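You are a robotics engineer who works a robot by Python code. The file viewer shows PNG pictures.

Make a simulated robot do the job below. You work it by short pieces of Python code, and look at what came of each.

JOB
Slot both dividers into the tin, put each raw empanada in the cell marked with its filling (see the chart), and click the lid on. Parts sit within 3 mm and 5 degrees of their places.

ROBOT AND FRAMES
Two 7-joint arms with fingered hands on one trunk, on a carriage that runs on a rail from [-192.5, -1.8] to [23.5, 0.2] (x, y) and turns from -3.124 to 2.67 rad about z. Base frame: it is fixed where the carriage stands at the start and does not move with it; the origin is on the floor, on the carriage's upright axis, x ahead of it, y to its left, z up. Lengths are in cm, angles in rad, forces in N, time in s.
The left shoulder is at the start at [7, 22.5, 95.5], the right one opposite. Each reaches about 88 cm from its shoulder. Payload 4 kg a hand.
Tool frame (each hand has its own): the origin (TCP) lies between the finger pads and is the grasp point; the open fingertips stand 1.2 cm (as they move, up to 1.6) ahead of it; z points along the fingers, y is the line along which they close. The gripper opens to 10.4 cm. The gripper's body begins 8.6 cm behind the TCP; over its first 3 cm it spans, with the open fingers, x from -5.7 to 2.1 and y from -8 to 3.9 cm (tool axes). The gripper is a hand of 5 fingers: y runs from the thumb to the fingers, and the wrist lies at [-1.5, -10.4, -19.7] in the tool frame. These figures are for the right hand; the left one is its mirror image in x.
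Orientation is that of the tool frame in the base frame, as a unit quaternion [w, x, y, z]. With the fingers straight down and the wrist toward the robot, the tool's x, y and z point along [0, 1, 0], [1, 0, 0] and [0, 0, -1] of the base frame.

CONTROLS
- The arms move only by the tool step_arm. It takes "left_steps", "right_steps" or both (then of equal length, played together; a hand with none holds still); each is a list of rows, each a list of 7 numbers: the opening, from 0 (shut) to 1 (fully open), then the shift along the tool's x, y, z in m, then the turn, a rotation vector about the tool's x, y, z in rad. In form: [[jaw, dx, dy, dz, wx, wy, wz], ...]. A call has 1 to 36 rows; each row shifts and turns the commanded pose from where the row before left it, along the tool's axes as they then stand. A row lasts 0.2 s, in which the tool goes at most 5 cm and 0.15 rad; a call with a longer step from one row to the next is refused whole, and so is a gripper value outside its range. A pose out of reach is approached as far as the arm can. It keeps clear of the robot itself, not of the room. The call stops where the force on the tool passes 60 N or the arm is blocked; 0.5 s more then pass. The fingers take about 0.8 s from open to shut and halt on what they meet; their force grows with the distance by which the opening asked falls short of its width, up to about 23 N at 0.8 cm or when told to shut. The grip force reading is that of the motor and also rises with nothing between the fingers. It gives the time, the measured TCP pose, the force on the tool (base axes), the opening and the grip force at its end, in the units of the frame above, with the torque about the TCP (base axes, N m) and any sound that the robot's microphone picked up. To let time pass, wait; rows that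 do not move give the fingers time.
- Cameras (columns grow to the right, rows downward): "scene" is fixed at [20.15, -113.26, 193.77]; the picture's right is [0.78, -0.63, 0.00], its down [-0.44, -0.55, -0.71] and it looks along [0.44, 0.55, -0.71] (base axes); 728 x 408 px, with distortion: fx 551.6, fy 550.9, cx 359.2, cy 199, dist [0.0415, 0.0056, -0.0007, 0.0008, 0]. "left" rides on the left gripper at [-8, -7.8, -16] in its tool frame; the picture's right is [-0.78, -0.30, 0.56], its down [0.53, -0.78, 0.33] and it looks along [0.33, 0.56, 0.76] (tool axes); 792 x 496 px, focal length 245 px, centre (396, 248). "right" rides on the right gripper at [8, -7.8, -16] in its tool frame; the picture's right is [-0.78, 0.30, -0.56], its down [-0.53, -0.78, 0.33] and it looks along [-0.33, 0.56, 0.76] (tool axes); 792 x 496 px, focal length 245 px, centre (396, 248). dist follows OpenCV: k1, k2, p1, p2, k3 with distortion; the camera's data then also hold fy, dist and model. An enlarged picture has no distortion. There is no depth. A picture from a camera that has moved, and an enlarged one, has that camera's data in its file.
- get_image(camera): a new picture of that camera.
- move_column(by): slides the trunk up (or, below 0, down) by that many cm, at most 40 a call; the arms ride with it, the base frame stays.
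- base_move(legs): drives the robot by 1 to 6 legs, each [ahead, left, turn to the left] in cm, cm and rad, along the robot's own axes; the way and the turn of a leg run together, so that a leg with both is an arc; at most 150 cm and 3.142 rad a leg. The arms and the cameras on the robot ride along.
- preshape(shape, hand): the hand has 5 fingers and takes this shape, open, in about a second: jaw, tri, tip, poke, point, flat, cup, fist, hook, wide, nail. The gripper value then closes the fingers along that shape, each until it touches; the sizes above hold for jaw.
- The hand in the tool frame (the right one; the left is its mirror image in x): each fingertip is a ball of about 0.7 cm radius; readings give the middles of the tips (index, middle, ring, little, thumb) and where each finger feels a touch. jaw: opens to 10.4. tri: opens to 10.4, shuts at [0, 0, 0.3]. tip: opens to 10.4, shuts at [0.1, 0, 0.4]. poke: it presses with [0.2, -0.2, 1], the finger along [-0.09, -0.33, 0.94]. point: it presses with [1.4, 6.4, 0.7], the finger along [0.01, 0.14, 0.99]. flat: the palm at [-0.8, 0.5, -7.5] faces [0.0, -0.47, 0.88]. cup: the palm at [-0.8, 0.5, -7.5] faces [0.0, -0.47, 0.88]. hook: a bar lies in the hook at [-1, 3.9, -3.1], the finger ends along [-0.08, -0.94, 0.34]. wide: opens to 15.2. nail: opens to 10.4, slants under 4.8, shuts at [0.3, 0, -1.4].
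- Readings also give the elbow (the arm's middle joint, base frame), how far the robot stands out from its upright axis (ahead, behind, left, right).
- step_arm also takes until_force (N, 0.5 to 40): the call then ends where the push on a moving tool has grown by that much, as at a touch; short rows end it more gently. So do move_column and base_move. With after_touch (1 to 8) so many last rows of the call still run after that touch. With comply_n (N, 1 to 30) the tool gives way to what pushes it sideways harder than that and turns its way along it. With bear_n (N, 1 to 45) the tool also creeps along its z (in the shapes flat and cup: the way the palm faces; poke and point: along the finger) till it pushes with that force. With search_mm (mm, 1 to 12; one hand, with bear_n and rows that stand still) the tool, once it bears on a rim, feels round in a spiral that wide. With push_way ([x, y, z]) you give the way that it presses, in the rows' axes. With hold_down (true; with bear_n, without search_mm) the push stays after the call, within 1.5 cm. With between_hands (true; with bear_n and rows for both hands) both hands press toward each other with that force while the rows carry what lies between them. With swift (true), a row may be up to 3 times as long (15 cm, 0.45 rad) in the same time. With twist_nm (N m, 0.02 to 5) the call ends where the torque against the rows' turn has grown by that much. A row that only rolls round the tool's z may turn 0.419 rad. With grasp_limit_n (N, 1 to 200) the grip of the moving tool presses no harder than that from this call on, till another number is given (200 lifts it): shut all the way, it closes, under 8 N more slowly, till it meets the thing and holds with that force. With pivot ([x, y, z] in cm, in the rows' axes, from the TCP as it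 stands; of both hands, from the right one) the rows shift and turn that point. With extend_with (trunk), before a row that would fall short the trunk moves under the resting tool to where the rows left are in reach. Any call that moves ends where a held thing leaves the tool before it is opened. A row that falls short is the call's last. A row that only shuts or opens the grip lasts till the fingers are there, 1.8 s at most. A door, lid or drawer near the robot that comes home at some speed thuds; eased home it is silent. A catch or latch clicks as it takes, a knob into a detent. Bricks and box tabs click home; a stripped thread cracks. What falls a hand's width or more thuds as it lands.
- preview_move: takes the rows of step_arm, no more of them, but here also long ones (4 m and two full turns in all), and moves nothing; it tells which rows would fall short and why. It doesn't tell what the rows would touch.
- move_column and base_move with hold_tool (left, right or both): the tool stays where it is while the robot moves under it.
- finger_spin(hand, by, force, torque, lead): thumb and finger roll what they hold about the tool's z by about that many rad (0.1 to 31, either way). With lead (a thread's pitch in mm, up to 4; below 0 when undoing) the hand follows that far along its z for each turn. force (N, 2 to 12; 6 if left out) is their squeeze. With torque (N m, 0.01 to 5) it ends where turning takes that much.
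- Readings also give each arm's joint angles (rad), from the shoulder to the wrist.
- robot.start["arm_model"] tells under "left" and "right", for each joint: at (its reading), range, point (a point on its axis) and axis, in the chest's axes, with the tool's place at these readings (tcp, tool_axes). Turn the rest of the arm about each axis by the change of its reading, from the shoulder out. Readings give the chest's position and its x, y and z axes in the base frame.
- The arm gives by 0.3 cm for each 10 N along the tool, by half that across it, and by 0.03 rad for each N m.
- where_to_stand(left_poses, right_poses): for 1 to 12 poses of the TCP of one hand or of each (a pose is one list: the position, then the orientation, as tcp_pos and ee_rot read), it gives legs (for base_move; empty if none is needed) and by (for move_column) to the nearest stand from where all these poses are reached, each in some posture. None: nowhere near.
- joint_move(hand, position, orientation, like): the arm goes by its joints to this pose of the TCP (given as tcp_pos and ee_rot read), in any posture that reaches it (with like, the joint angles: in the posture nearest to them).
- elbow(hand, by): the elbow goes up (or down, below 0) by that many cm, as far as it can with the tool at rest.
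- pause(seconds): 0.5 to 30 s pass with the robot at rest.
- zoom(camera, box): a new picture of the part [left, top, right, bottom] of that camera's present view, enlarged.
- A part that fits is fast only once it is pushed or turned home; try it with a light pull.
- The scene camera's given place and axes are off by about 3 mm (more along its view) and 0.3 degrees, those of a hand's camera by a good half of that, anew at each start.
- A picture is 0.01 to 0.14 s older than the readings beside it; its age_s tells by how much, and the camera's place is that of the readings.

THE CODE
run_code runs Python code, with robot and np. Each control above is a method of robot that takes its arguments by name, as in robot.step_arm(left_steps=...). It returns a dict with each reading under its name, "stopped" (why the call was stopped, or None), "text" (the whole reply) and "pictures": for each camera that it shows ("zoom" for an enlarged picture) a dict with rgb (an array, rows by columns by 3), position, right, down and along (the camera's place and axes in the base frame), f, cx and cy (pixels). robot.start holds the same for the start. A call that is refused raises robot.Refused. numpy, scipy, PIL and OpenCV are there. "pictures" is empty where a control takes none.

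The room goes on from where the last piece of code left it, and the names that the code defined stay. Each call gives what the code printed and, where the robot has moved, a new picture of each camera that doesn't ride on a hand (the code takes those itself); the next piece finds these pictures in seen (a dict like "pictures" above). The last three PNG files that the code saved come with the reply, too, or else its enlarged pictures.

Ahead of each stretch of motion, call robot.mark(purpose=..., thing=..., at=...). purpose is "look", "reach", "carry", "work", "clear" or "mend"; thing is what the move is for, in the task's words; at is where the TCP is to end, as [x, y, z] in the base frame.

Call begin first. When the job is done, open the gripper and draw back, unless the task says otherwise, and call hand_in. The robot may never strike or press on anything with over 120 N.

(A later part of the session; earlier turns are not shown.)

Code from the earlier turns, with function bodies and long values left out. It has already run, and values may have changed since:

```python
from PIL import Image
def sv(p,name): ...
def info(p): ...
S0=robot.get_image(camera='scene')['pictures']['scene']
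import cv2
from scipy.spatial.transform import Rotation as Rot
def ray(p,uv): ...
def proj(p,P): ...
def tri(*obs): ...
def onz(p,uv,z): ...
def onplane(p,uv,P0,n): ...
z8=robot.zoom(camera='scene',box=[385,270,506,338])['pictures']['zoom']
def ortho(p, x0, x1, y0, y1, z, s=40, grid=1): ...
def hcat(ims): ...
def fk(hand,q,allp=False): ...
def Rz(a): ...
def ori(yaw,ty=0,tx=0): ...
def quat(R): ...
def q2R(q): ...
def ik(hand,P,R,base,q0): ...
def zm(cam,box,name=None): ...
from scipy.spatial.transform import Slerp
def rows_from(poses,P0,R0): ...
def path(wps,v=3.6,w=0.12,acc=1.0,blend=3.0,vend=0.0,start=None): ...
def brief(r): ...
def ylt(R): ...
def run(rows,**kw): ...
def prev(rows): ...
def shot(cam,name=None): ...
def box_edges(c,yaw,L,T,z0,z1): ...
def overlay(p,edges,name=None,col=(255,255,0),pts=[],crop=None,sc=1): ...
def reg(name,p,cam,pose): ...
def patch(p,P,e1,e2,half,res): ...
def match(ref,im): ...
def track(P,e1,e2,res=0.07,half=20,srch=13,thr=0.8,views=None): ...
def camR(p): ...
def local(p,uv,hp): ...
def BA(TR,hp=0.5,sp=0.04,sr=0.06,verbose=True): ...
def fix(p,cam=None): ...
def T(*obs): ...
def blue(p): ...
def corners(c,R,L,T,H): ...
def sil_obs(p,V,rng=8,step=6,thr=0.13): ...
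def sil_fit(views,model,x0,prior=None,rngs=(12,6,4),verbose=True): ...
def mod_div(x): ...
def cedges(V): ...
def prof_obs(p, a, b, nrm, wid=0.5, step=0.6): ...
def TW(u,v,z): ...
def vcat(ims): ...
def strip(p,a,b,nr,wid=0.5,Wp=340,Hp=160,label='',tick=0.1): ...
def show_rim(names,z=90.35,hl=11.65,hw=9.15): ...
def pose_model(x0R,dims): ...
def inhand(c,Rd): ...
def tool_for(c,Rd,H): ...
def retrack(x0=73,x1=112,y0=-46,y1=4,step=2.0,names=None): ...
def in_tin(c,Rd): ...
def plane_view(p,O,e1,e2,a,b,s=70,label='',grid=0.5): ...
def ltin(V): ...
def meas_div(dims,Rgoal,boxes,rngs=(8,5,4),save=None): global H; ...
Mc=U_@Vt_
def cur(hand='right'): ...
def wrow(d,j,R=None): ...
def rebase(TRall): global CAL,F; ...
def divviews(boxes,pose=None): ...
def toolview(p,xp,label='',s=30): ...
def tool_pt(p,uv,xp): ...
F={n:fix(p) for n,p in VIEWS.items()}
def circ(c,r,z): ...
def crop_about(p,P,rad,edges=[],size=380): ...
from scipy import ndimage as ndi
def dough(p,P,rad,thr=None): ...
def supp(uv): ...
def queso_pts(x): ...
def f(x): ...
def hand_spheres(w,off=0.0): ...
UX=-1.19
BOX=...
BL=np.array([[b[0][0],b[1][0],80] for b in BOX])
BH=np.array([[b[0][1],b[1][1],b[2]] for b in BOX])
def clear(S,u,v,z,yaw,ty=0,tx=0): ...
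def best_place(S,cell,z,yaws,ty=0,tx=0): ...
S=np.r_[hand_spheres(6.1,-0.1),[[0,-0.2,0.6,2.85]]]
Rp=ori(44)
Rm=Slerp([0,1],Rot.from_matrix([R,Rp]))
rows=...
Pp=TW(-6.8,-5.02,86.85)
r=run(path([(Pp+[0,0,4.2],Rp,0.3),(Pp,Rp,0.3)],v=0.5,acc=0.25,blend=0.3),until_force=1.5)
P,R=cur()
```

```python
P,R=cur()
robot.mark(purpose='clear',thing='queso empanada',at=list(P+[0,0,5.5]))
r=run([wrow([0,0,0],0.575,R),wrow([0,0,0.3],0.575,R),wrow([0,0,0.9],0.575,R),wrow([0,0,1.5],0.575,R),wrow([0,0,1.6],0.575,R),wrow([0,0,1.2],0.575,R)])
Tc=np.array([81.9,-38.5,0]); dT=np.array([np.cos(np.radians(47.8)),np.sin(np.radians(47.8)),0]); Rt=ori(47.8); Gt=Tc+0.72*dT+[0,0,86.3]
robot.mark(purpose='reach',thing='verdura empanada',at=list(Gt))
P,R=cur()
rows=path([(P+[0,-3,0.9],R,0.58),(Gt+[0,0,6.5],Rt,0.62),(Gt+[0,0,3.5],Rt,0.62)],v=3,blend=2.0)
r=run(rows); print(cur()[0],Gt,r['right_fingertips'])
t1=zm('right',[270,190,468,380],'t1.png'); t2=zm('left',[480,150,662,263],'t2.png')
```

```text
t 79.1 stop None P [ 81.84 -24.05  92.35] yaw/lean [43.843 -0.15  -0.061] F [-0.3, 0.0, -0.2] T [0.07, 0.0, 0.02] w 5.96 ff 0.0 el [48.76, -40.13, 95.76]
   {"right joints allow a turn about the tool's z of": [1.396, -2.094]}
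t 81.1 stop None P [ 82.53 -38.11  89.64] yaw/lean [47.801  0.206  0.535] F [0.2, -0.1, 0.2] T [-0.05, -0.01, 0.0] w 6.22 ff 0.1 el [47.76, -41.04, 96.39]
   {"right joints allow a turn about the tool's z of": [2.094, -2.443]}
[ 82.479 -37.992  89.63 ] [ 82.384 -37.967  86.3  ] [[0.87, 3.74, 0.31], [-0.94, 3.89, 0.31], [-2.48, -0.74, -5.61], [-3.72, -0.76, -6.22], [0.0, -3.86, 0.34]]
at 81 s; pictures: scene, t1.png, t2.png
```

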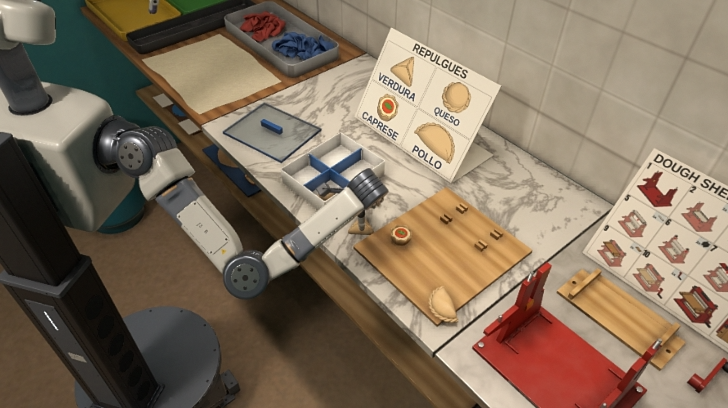

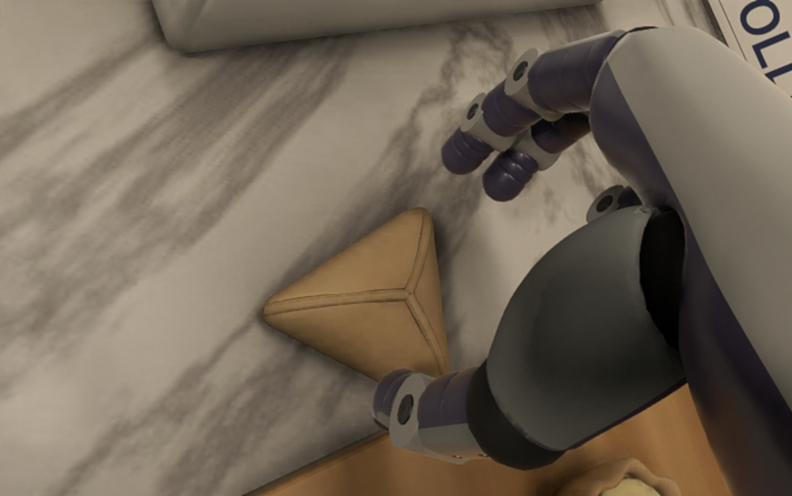

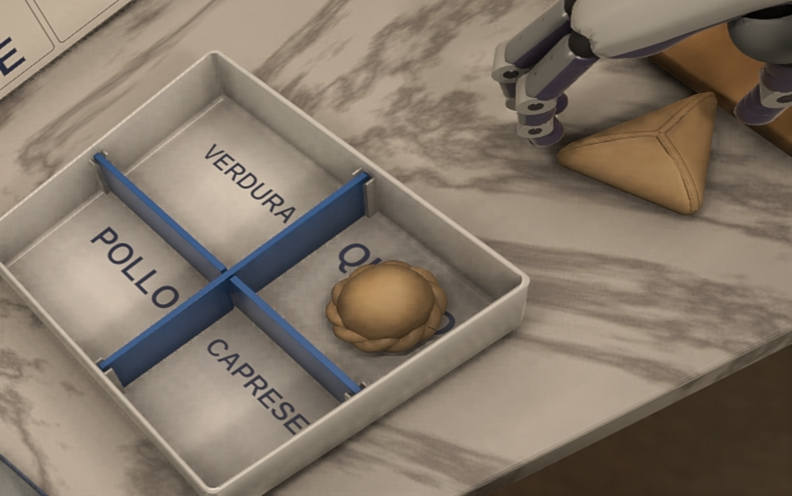

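```python
def tipcircles(G,R,tips,z=None,r=0.72):
    E=[]
    for t in tips:
        c=G+R@np.array(t); E+=circ(c,r,c[2] if z is None else z)
    return E
tips=[r['right_fingertips'][i] for i in(0,1,4)]
E=tipcircles(Gt,Rt,tips,z=85.6)
ft=fix(t1,'right'); t2['pose']='L3'; ft2=fix(t2,'left')
hcat([crop_about(p,np.array([82.2,-38.3,85.6]),6,E,size=420) for p in(ft,F['z7'],F['rz2'],ft2)]).save('qt.png')
print(onz(ft,(421,211),85.6),onz(ft,(263,312),85.6),onz(ft,(246,495),85.05),onz(ft,(385,434),85.05),tri((ft,(410,293)),(F['z7'],(190,207)),(ft2,(664,136))))
```

```text
[ 84.667 -35.548  85.6  ] [ 78.063 -37.51   85.6  ] [ 76.552 -42.257  85.05 ] [ 81.129 -42.37   85.05 ] (array([ 81.747, -38.482,  87.692]), array([0.233, 0.137, 0.255]))
at 81 s; pictures: qt.png
```

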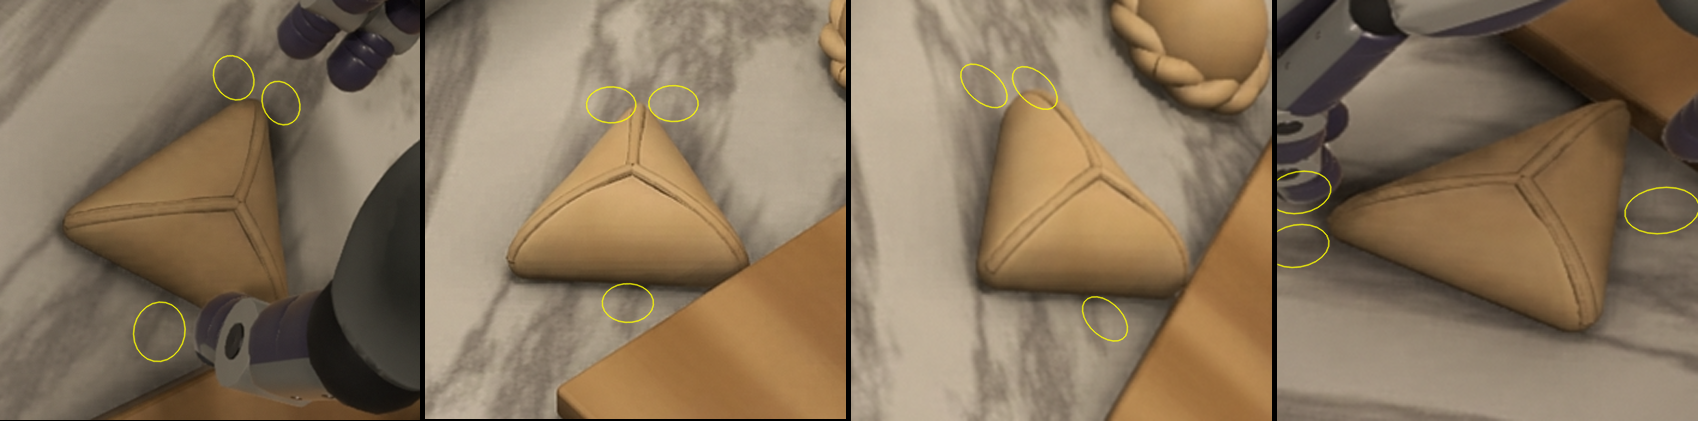

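```python
Gt=Tc+0.62*dT+[0,0,86.3]
r=run(path([(Gt+[0,0,2.0],Rt,0.62),(Gt,Rt,0.62)],v=0.6,acc=0.3,blend=0.5),until_force=1.5); print(cur()[0])
```

```text
t 83.0 stop None P [ 82.27 -38.    86.38] yaw/lean [47.801 -0.51  -0.049] F [0.4, 0.5, 0.3] T [0.02, -0.03, -0.03] w 6.22 ff 0.0 el [46.97, -40.44, 95.54]
   {"right joints allow a turn about the tool's z of": [5.061, -2.443]}
[ 82.333 -37.986  86.395]
at 83 s; pictures: scene
```

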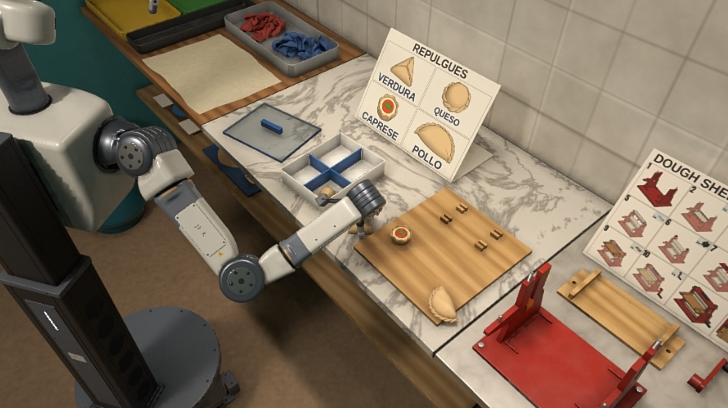

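```python
P,R=cur()
r=run([wrow([0,0,-0.09],0.62,R),[0.3,0,0,0,0,0,0]],grasp_limit_n=3); print(r['right_fingertips'],cur()[0])
t3=zm('right',[270,190,468,380],'t1.png'); t4=zm('left',[560,140,692,223],'t2.png')
```

```text
t 84.3 stop None P [ 82.35 -38.03  86.25] yaw/lean [47.801 -0.51  -0.049] F [-1.3, -0.4, -0.4] T [0.0, 0.03, 0.0] w 5.0 ff 2.5 el [46.97, -40.44, 95.54]
   {'right_touch': [[0.4, 2.91, 0.48], [-0.38, 2.99, 0.57], None, None, [-0.01, -2.73, 0.39]], "right joints allow a turn about the tool's z of": [5.061, -2.443]}
[[0.92, 3.1, 0.36], [-0.91, 3.22, 0.35], [-2.55, -0.71, -5.98], [-3.6, -0.74, -6.53], [0.07, -3.31, 0.32]] [ 82.365 -37.911  86.257]
at 84 s; pictures: scene, t1.png, t2.png
```

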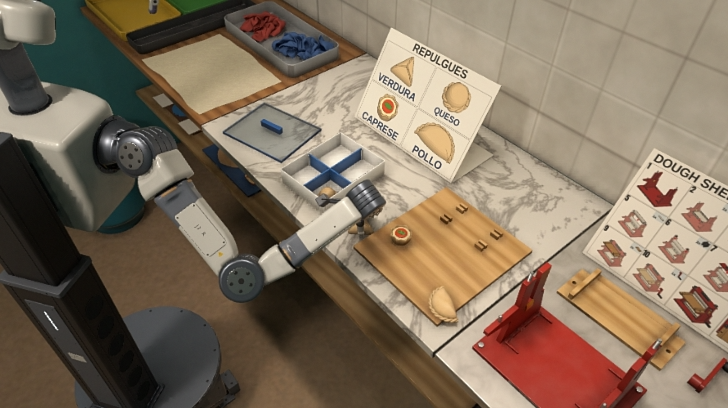

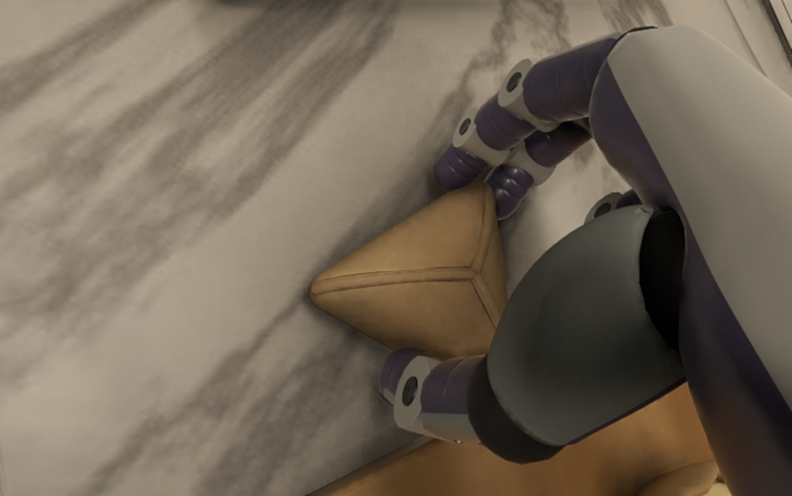

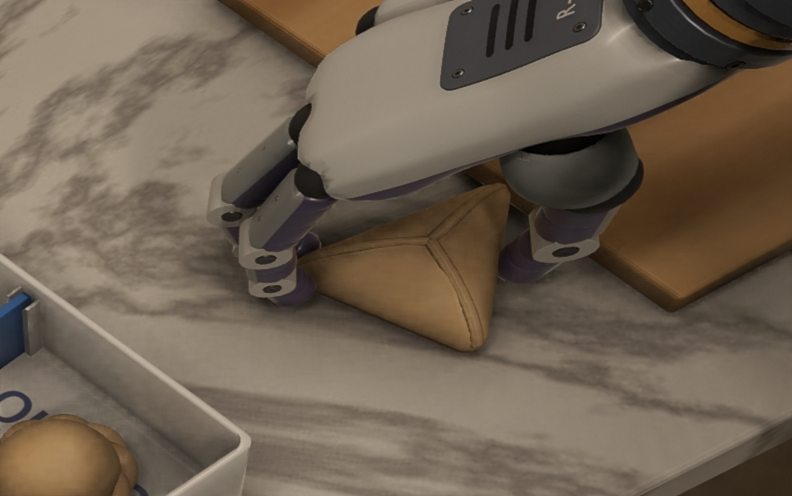

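```python
t4['pose']='L3'; f4=fix(t4,'left'); P,R=cur()
for nm,uv,xp in(('mid PIP',(231,217),-0.1),('idx PIP',(265,259),1.7),('idx DIP',(273,289),1.65),('thumb IP',(565,252),0.8)):
    print(nm,R.T@(onplane(f4,uv,P+R[:,0]*xp,R[:,0])-P))
S=np.r_[hand_spheres(6.2),[[0,3.0,0.6,.45],[3.1,-2.4,0.6,.45],[-3.1,-2.4,0.6,.45]]]
print(best_place(S,(5.2,-4.6),86.9,[0,8,16,24]))
Pp=TW(5.0,-4.65,86.85); Rp=ori(8)
robot.mark(purpose='carry',thing='verdura empanada',at=list(Pp))
Rm=Slerp([0,1],Rot.from_matrix([R,Rp]))
r=run([wrow([0,d*0.1,d],0.3,R) for d in(0.15,0.4,0.7,0.7)]); print(r['right_fingertips'])
if r['right_gripper_width']>4.5:
    P,R=cur()
    rows=path([(np.r_[P[:2]+[0.6,1.0],93.3],Rm(0.12).as_matrix(),0.3),(np.r_[Pp[:2],93.6],Rp,0.3),(np.r_[Pp[:2],91.9],Rp,0.3)],v=2.4,w=0.1,acc=0.5,blend=2.0)
    r=run(rows); P,R=cur(); print(ltin(P),r['right_fingertips'])
shot('right','r7.png'); zm('left',[480,155,612,243],'l7.png')
```

```text
mid PIP [-0.1    5.128 -3.334]
idx PIP [ 1.7    3.884 -3.123]
idx DIP [ 1.65   3.488 -0.737]
thumb IP [ 0.8   -4.489 -1.451]
[[ 0.     5.188 -4.629  0.7  ]
 [ 8.     5.126 -4.185  0.682]
 [16.     5.067 -4.132  0.754]
 [24.     4.991 -4.349  0.433]]
t 85.6 stop None P [ 82.37 -37.96  88.13] yaw/lean [47.694 -0.296 -0.131] F [0.1, -0.5, -0.5] T [0.0, 0.05, -0.03] w 5.0 ff 3.7 el [47.3, -40.73, 96.19]
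   {'right_touch': [[0.44, 2.76, 0.44], [-0.51, 2.9, 0.47], None, None, [0.11, -2.68, 0.41]], "right joints allow a turn about the tool's z of": [2.094, -2.443]}
[[0.92, 3.1, 0.36], [-0.91, 3.22, 0.35], [-2.5, -0.63, -6.12], [-3.58, -0.81, -6.58], [0.03, -3.37, 0.28]]
t 89.1 stop None P [ 93.56 -22.27  91.79] yaw/lean [8.188 0.075 0.087] F [-0.7, -0.3, 0.0] T [0.02, -0.02, 0.02] w 4.91 ff 3.2 el [57.41, -39.33, 99.76]
   {'right_touch': [[0.49, 2.84, 0.51], [-0.45, 2.85, 0.46], None, None, [0.03, -2.67, 0.38]], "right joints allow a turn about the tool's z of": [2.618, -3.142]}
[ 5.156 -4.5   91.884] [[0.92, 3.1, 0.36], [-0.91, 3.22, 0.35], [-2.5, -0.63, -6.12], [-3.58, -0.81, -6.58], [0.13, -3.3, 0.36]]
at 89 s; pictures: scene, r7.png, l7.png
```

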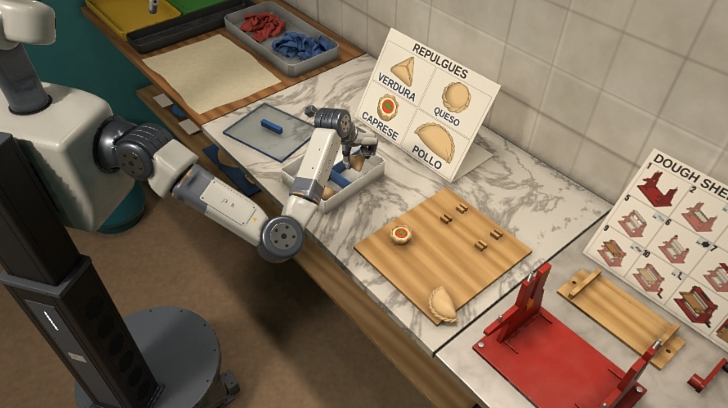

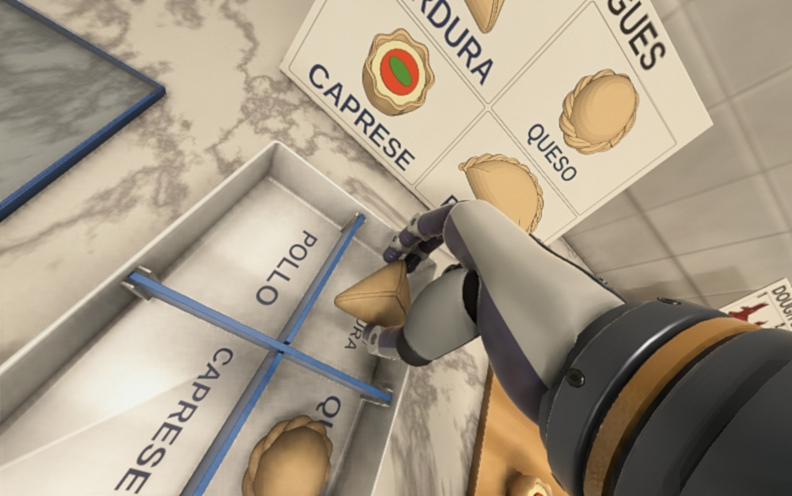

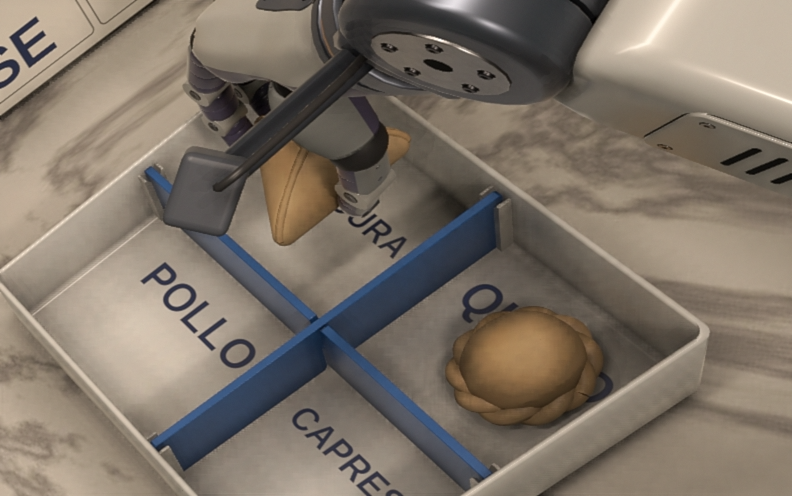

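```python
h1=zm('scene',[310,120,401,188],'h1.png'); h1['pose']='S'; h2=zm('left',[490,150,572,202],'h2.png'); h2['pose']='L3'
fh1=fix(h1,'scene'); fh2=fix(h2,'left'); P,R=cur()
hcat([plane_view(fh1,P+R[:,0]*xp,R[:,1],-R[:,2],(-7,8),(-2,10),s=36,label=str(xp),grid=1) for xp in(-0.9,-1.7,-4.4)]).save('h3.png')
```

```text
at 89 s; pictures: h1.png, h2.png, h3.png
```

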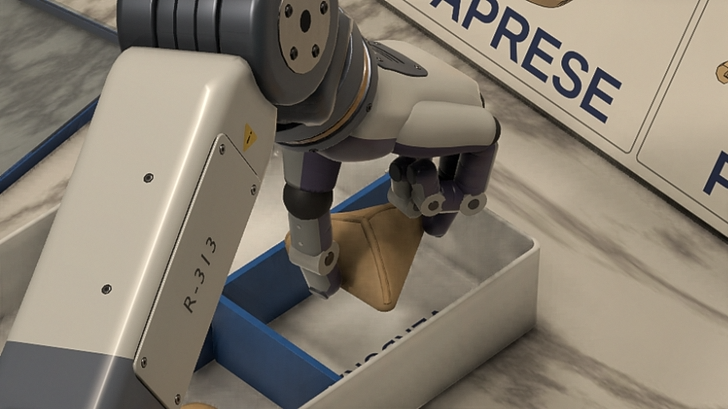

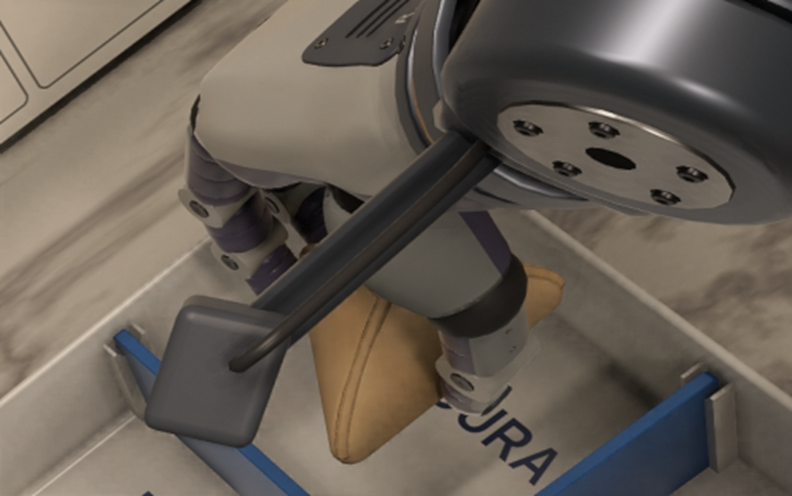

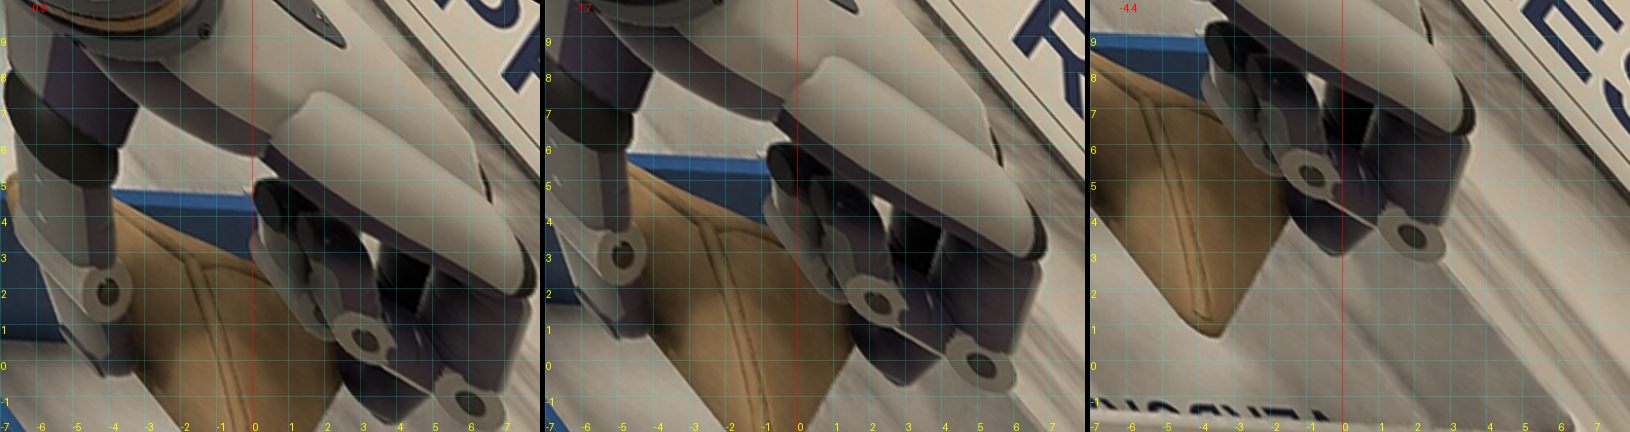

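```python
def in_toolframe(p,P,R):
    q=dict(p); q['position']=R.T@(p['position']-P)
    for k in('right','down','along'): q[k]=R.T@p[k]
    return q
Rt3=camR(t3)@Mc.T; Pt3=t3['position']-Rt3@np.array([8,-7.8,-16])
A=in_toolframe(f4,Pt3,Rt3); B=in_toolframe(fix(t3,'right'),Pt3,Rt3); P,R=cur(); C=in_toolframe(fh2,P,R); D=in_toolframe(fh1,P,R)
print('idx PIP',tri((A,(265,259)),(B,(513,82)),(C,(198,210))))
print('idx DIP',tri((A,(273,289)),(B,(464,126)),(C,(231,263))))
print('mid PIP',tri((A,(231,217)),(C,(273,205))))
print('thumb IP',tri((A,(565,252)),(B,(410,390)),(C,(462,383))))
for xp in(-1.7,-2.0): print('ring hub',onplane(B,(603,207),[xp,0,0],[1,0,0]))
for xp in(-4.7,-5.0): print('little PIP',onplane(D,(473,204),[xp,0,0],[1,0,0]),'DIP',onplane(D,(433,206),[xp+.3,0,0],[1,0,0]))
```

```text
idx PIP (array([ 1.974,  3.881, -3.663]), array([0.04 , 0.085, 0.1  ]))
idx DIP (array([ 1.82 ,  3.501, -1.173]), array([0.071, 0.132, 0.144]))
mid PIP (array([-1.08 ,  4.917, -0.48 ]), array([0.726, 0.726]))
thumb IP (array([ 0.946, -4.364, -1.817]), array([0.103, 0.149, 0.083]))
ring hub [-1.7    1.893 -4.068]
ring hub [-2.     2.192 -3.703]
little PIP [-4.7    1.576 -3.842] DIP [-4.4   -0.844 -5.08 ]
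little PIP [-5.     1.223 -4.24 ] DIP [-4.7   -1.186 -5.471]
at 89 s; pictures: none, as the robot has not moved
```

```python
def hand_spheres(w,off=0.0):
    t=w/2+0.7; S=[]; d=w-5
    def chain(pts):
        for a,b in zip(pts,pts[1:]):
            for s in np.linspace(0,1,5): S.append(np.array(a)*(1-s)+np.array(b)*s)
    chain([(0.9,t-0.05+off,0.36,0.72),(0.85,3.5+0.38*d+off,-1.2,0.85),(0.95,3.9+0.17*d+off*.6,-3.65,0.95),(0.9,2.6,-7.5,1.0)])
    chain([(-0.9,t-0.05+off,0.36,0.72),(-0.9,4.0+0.4*d+off,-1.2,0.85),(-0.9,5.1+0.2*d+off*.6,-3.6,0.95),(-0.9,3.0,-7.8,1.0)])
    chain([(0,-t-0.1+off,0.3,0.72),(0,-4.36-0.4*d+off,-1.8,0.95),(0,-4.3-0.2*d+off*.5,-5,1.1)])
    chain([(-2.7,1.9,-4.07,0.85),(-2.6,-0.6,-5.0,0.8)]); chain([(-4.2,1.3,-4.2,0.85),(-3.9,-1,-5.3,0.8)])
    return np.array(S)
S=np.r_[hand_spheres(5.9),[[0,3.0,0.6,.45],[3.1,-2.4,0.6,.45],[-3.1,-2.4,0.6,.45]]]
print(best_place(S,(4.8,-4.4),86.9,[-15,-8,0,5,10,15,20,25]))
```

```text
[[-15.      5.272  -4.257  -0.049]
 [ -8.      5.045  -4.14    0.046]
 [  0.      5.017  -4.019   0.229]
 [  5.      4.974  -3.917   0.272]
 [ 10.      4.938  -4.185   0.29 ]
 [ 15.      4.905  -4.206   0.346]
 [ 20.      4.875  -4.27    0.439]
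 [ 25.      4.838  -4.226   0.538]]
at 89 s; pictures: none, as the robot has not moved
```

```python
Pp=TW(4.88,-4.27,86.8); Rp=ori(26)
r=run(path([(Pp+[0,0,3.0],Rp,0.3),(Pp,Rp,0.3)],v=0.5,w=0.07,acc=0.25,blend=0.5),until_force=1.5); P,R=cur(); print(ltin(P),r['right_fingertips'])
zm('right',[270,190,468,380],'r7.png'); zm('scene',[290,120,411,208],'l7.png')
```

```text
t 92.2 stop stopped in row 12 (right hand): the force on the tool changed by as much as was asked; the commanded pose now lies on the row's line, as far along as the tool got P [ 93.27 -22.2   86.93] yaw/lean [25.734 -0.122 -0.194] F [-0.7, -0.6, 0.9] T [0.02, 0.0, -0.01] w 4.91 ff 3.6 el [55.97, -39.57, 98.93]
   {'right_touch': [[0.54, 2.85, 0.48], [-0.37, 2.89, 0.44], None, None, [0.02, -2.67, 0.39]], "right joints allow a turn about the tool's z of": [1.571, -2.793], 'stopped in row 12 (right hand)': "the force on the tool changed by as much as was asked; the commanded pose now lies on the row's line, as far along as the tool got"}
[ 4.883 -4.391 86.916] [[0.92, 3.1, 0.36], [-0.91, 3.22, 0.35], [-2.5, -0.63, -6.12], [-3.58, -0.81, -6.58], [0.02, -3.31, 0.3]]
at 92 s; pictures: scene, r7.png, l7.png
```

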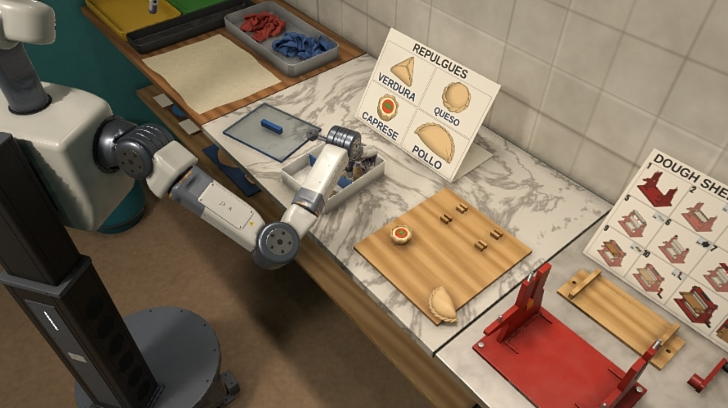

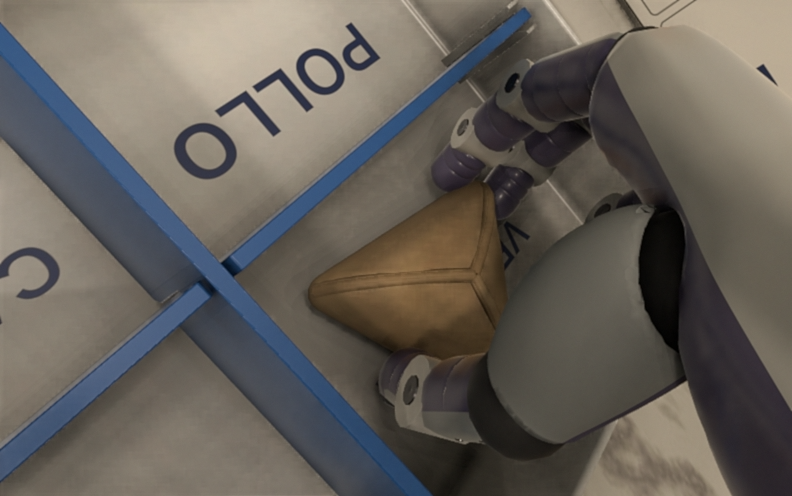

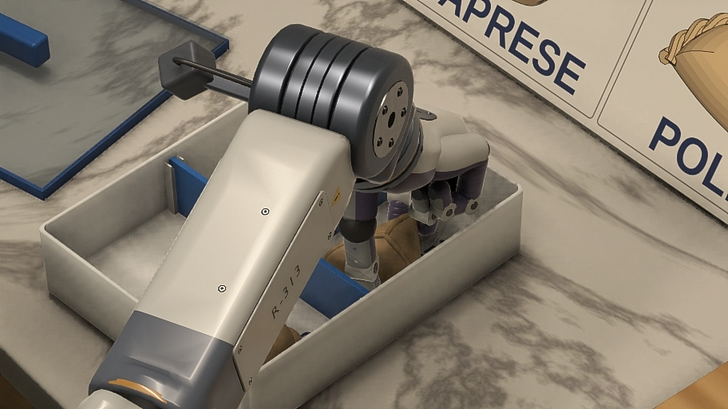

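```python
S=np.r_[hand_spheres(6.1),[[0,-0.1,0.0,2.75]]]
print(best_place(S,(-6.6,4.6),88.0,[-45,-38,-30,-20,0,20,30,38,45]))
P,R=cur()
robot.mark(purpose='clear',thing='verdura empanada',at=list(P+[0,0,5.5]))
r=run([wrow([0,0,0],0.575,R),wrow([0,0,0.3],0.575,R),wrow([0,0,0.9],0.575,R),wrow([0,0,1.5],0.575,R),wrow([0,0,1.6],0.575,R),wrow([0,0,1.2],0.575,R)])
Gc=np.array([86.68,-48.5,88.6]); Rc_=ori(20)
robot.mark(purpose='reach',thing='caprese empanada',at=list(Gc))
P,R=cur()
rows=path([(P+[-0.7,-3,1.3],R,0.6),(Gc+[0,0.5,6.0],Rc_,0.7),(Gc+[0,0,3.3],Rc_,0.7)],v=3.4,blend=2.0)
r=run(rows); print(cur()[0],r['right_fingertips'])
k1=zm('right',[270,190,468,380],'k1.png'); k2=zm('left',[480,150,612,263],'k2.png'); R8=shot('right','r8.png')
```

```text
[[-45.     -6.486   4.871  -0.175]
 [-38.     -6.378   4.914   0.221]
 [-30.     -6.298   4.661   0.125]
 [-20.     -6.223   4.411  -0.153]
 [  0.     -6.373   4.486  -0.593]
 [ 20.     -6.531   4.565  -0.461]
 [ 30.     -6.607   4.853  -0.184]
 [ 38.     -6.667   4.588   0.13 ]
 [ 45.     -6.476   4.629   0.045]]
t 94.5 stop None P [ 93.29 -22.21  92.34] yaw/lean [25.734 -0.183 -0.291] F [-0.9, -0.5, 0.4] T [-0.02, -0.01, -0.02] w 6.11 ff 0.1 el [57.24, -40.42, 101.06]
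   {"right joints allow a turn about the tool's z of": [1.571, -2.967]}
t 97.1 stop None P [ 86.49 -48.62  91.81] yaw/lean [20.204  0.122 -0.225] F [-0.5, 0.3, -0.5] T [0.03, -0.01, 0.04] w 7.31 ff 0.0 el [50.17, -42.26, 98.88]
   {"right joints allow a turn about the tool's z of": [1.92, -1.222]}
[ 86.359 -48.505  91.731] [[0.87, 4.29, 0.34], [-0.9, 4.34, 0.42], [-2.43, -0.76, -5.57], [-3.69, -0.93, -6.24], [0.05, -4.42, 0.3]]
at 97 s; pictures: scene, k1.png, k2.png, r8.png
```

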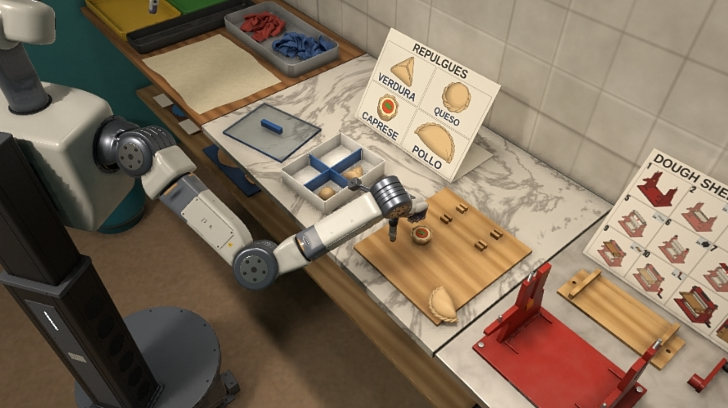

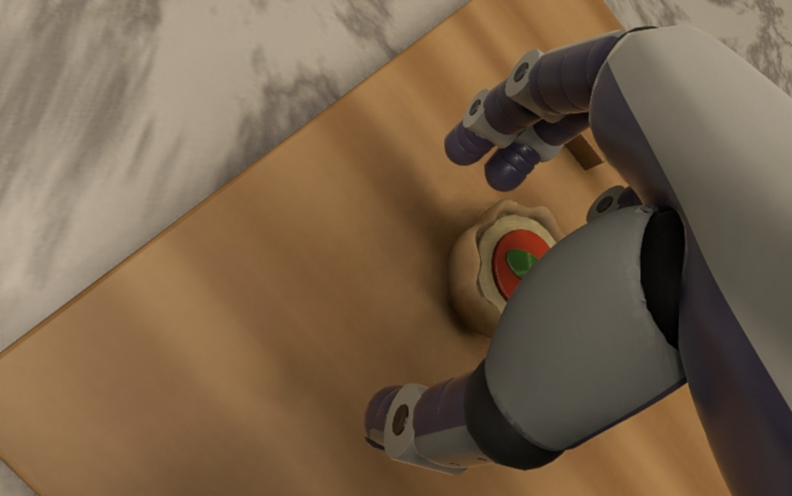

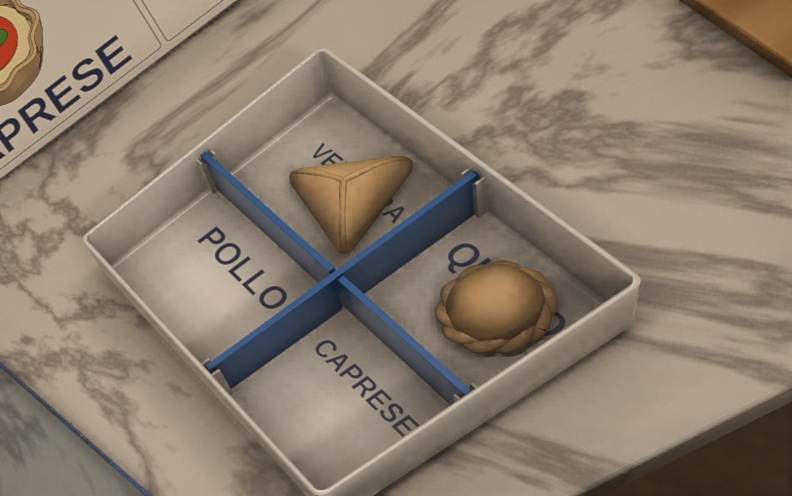

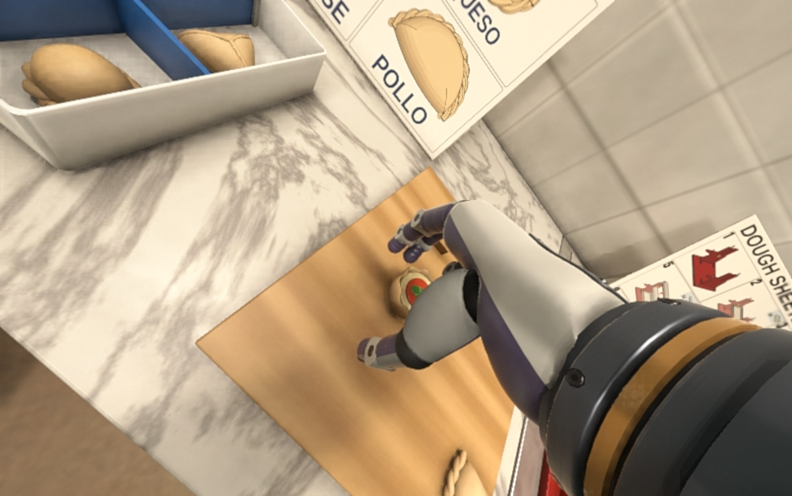

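```python
k3=zm('scene',[365,195,486,263],'k3.png'); k3['pose']='S'; k4=zm('left',[630,70,762,153],'k4.png'); k4['pose']='L3'; k5=zm('scene',[385,270,506,338]); k5['pose']='S'
k6=zm('right',[360,240,492,323],'k6.png')
print('pollo picture change',np.abs(k5['rgb'].astype(float)-z8['rgb']).mean())
S1=shot('scene'); d=np.abs(cv2.GaussianBlur(S1['rgb'].astype(np.float32),(0,0),1)-cv2.GaussianBlur(S0['rgb'].astype(np.float32),(0,0),1)).max(2)
hcat([Image.fromarray(k3['rgb']),Image.fromarray(np.clip(d*4,0,255).astype(np.uint8)).convert('RGB')]).save('k3.png')
```

```text
pollo picture change 4.716896388045532
at 97 s; pictures: k4.png, k6.png, k3.png
```

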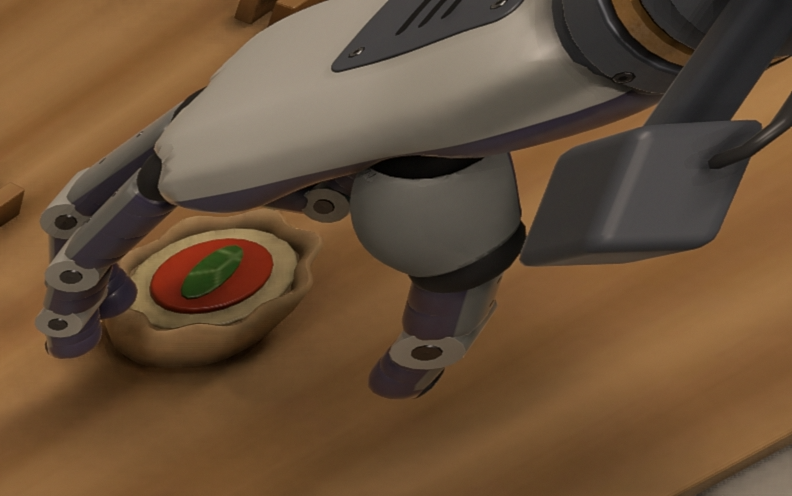

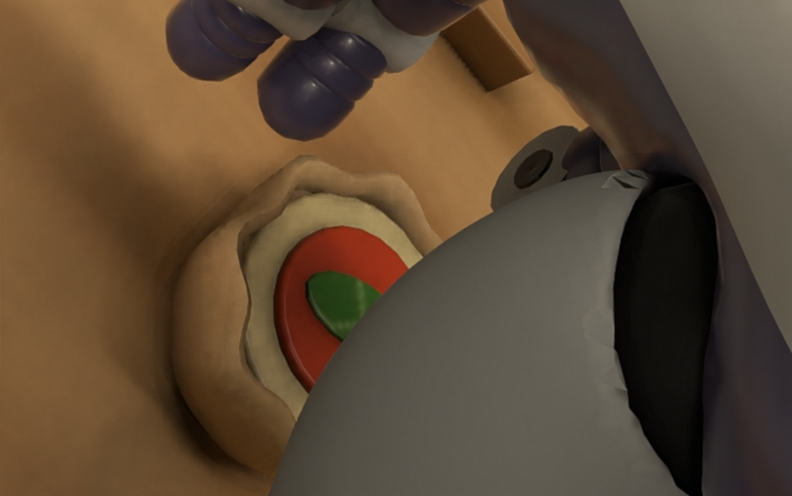

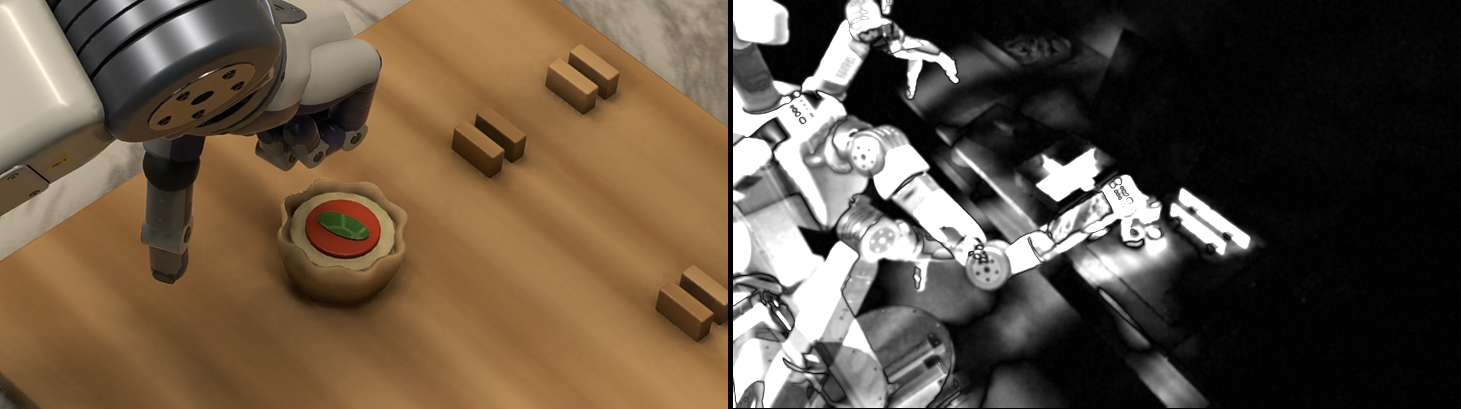

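```python
def cap_pos(ps):
    obs=[]
    for p in ps:
        im=p['rgb'].astype(float); mk=ndi.binary_fill_holes((im[...,0]>1.9*im[...,1])&(im[...,0]>70)&(im[...,0]>2.5*im[...,2])); lab,n=ndi.label(mk); mk=lab==1+np.argmax(ndi.sum(mk,lab,range(1,n+1)))
        yy,xx=np.nonzero(mk); obs.append((p,(xx.mean(),yy.mean())))
    return obs
o=cap_pos([fix(k3,'scene'),fix(k4,'left')]); Xc,e=tri(*o); print(Xc,e,[onz(p,uv,88.78) for p,uv in o])
Gc=np.array([Xc[0],Xc[1],88.6]); robot.mark(purpose='reach',thing='caprese empanada',at=list(Gc))
r=run(path([(Gc+[0,0,3.1],Rc_,0.7),(Gc+[0,0,2.3],Rc_,0.7)],v=1.6,acc=0.6,blend=0.7)); print(cur()[0])
k3=zm('scene',[365,195,486,263]); k3['pose']='S'; k1=zm('right',[270,190,468,380],'k1.png')
o=cap_pos([fix(k1,'right')]); print([onz(p,uv,88.78) for p,uv in o])
```

```text
[ 90.635 -51.857  88.849] [0.104 0.104] [array([ 90.807, -51.794,  88.78 ]), array([ 90.555, -51.858,  88.78 ])]
t 98.9 stop None P [ 90.76 -52.01  90.94] yaw/lean [19.631 -0.253  0.038] F [0.0, 0.1, -0.2] T [0.0, 0.02, 0.04] w 7.31 ff 0.1 el [53.86, -42.22, 101.91]
   {"right joints allow a turn about the tool's z of": [2.967, -0.698]}
[ 90.8   -51.988  91.075]
[array([ 90.834, -51.83 ,  88.78 ])]
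at 99 s; pictures: scene, k1.png
```

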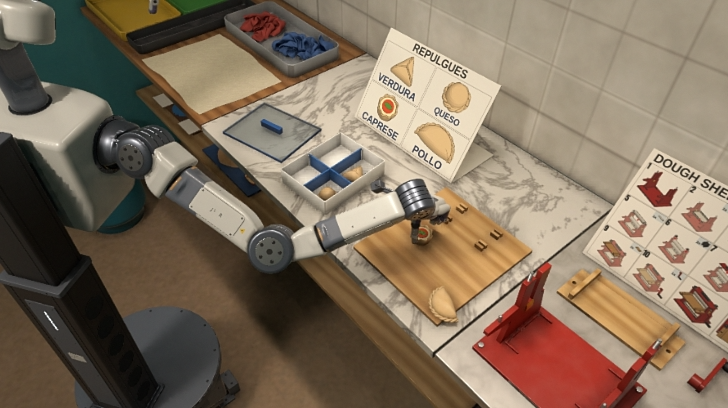

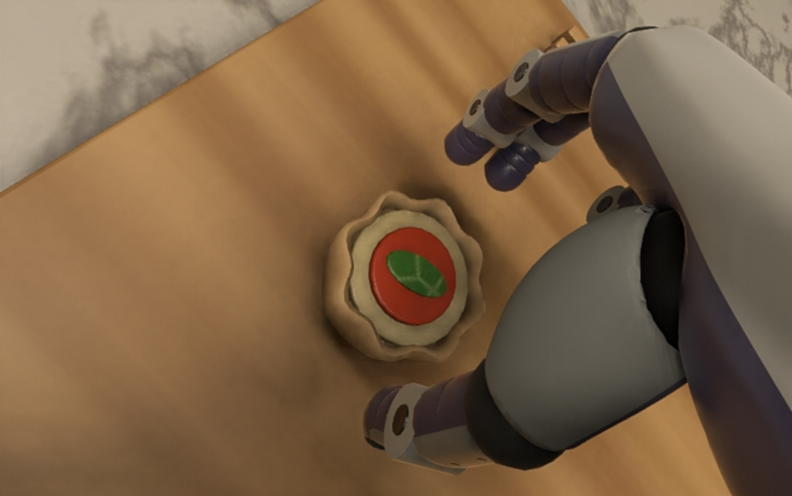

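```python
Gc=np.array([90.8,-51.83,88.6])
r=run(path([(Gc,Rc_,0.7)],v=0.7,acc=0.3),until_force=1.5); print(cur()[0])
if not r['stopped']:
    r=run([[0.3,0,0,0,0,0,0]],grasp_limit_n=3); print(r['right_fingertips'],cur()[0])
k1=zm('right',[270,190,468,380],'k1.png')
```

```text
t 100.5 stop None P [ 90.79 -51.67  88.35] yaw/lean [19.697 -0.055  0.319] F [0.1, 0.0, -0.1] T [-0.02, -0.02, 0.0] w 7.31 ff 0.0 el [53.95, -42.3, 101.3]
   {"right joints allow a turn about the tool's z of": [2.967, -0.698]}
[ 90.723 -51.753  88.42 ]
t 101.6 stop None P [ 90.8  -51.68  88.35] yaw/lean [19.697 -0.055  0.319] F [-0.3, 0.4, -0.1] T [0.03, -0.01, -0.02] w 4.83 ff 3.3 el [53.95, -42.3, 101.3]
   {'left_mean force': [0.21, 0.07, -0.2], 'right_mean force': [0.1, 0.2, -0.17], 'right_touch': [[0.74, 2.51, 0.34], [-0.82, 2.53, 0.26], None, None, [-0.05, -2.68, 0.18]], "right joints allow a turn about the tool's z of": [2.967, -0.698]}
[[0.88, 2.99, 0.41], [-0.9, 3.01, 0.43], [-2.46, -0.63, -5.89], [-3.61, -0.84, -6.47], [0.05, -3.34, 0.27]] [ 90.734 -51.763  88.421]
at 102 s; pictures: scene, k1.png
```

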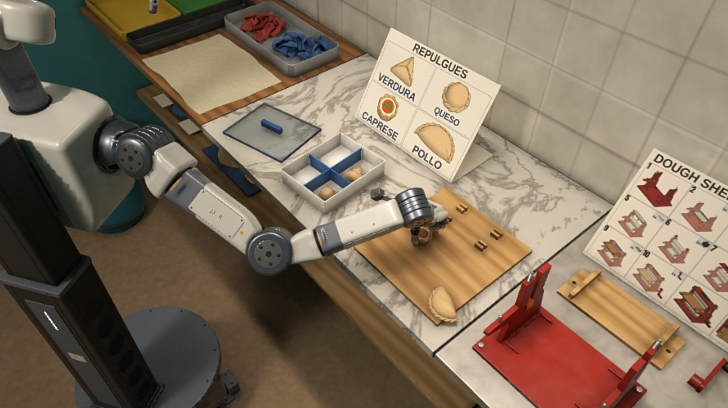

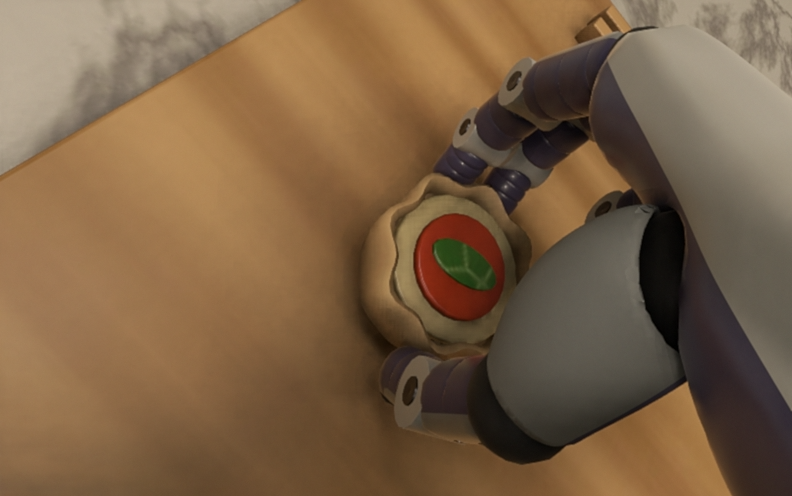

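```python
S=np.r_[hand_spheres(5.8,-0.12),[[0,-0.1,0.0,2.75]]]
B_=best_place(S,(-6.4,4.8),87.78,[-40,-37,-34,-31,36,39,42]); print(B_)
yw,u_,v_,_=B_[np.argmax(B_[:,3])]
Pp=TW(u_,v_,87.7); Rp=ori(yw+6); P,R=cur(); Rm=Slerp([0,1],Rot.from_matrix([R,Rp]))
rows=path([(np.r_[P[:2]+[-0.3,1.0],94.2],Rm(0.05).as_matrix(),0.3),(np.r_[Pp[:2],94.8],Rp,0.3),(np.r_[Pp[:2],92.9],Rp,0.3)],v=2.8,w=0.1,acc=0.5,blend=2.0)
prev(rows); prev(path([(np.r_[Pp[:2],94.8],Rp,0.3),(Pp,Rp,0.3)]))
```

```text
[[-40.     -6.308   4.889   0.116]
 [-37.     -6.199   4.911   0.29 ]
 [-34.     -6.268   4.869   0.333]
 [-31.     -6.231   5.024   0.235]
 [ 36.     -6.637   4.623   0.059]
 [ 39.     -6.663   4.703   0.187]
 [ 42.     -6.557   4.701   0.201]]
21 rows: every row is in reach
right fingertips at the last pose, as now bent (base frame): [[84.3, -14.7, 92.6], [83.5, -16.3, 92.6], [79.5, -16.0, 98.9], [78.9, -17.0, 99.5], [78.3, -12.6, 92.7]]
16 rows: every row is in reach
right fingertips at the last pose, as now bent (base frame): [[84.3, -14.8, 87.4], [83.4, -16.4, 87.4], [79.4, -16.1, 93.7], [78.8, -17.0, 94.3], [78.3, -12.6, 87.5]]
at 102 s; pictures: scene
```

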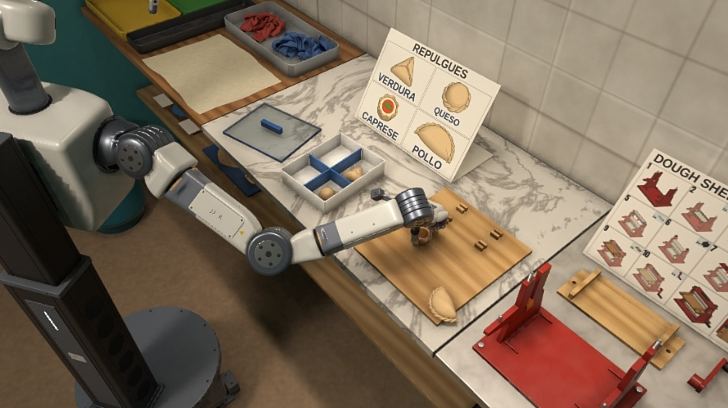

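```python
robot.mark(purpose='carry',thing='caprese empanada',at=list(Pp))
r=run(rows); P,R=cur(); print(ltin(P),r['right_fingertips'])
shot('right','r7.png')
```

```text
t 106.5 stop None P [ 81.24 -14.26  92.87] yaw/lean [-27.994   0.216  -0.137] F [0.3, 0.2, -0.2] T [-0.02, 0.0, 0.01] w 4.68 ff 2.7 el [61.87, -41.01, 108.28]
   {'right_touch': [[0.82, 2.38, 0.27], [-0.81, 2.44, 0.3], None, None, [0.04, -2.86, 0.2]], "right joints allow a turn about the tool's z of": [0.349, -4.538]}
[-6.318  4.855 93.061] [[0.88, 2.99, 0.41], [-0.9, 3.01, 0.43], [-2.44, -0.66, -6.12], [-3.57, -0.67, -6.63], [-0.02, -3.36, 0.26]]
at 107 s; pictures: scene, r7.png
```

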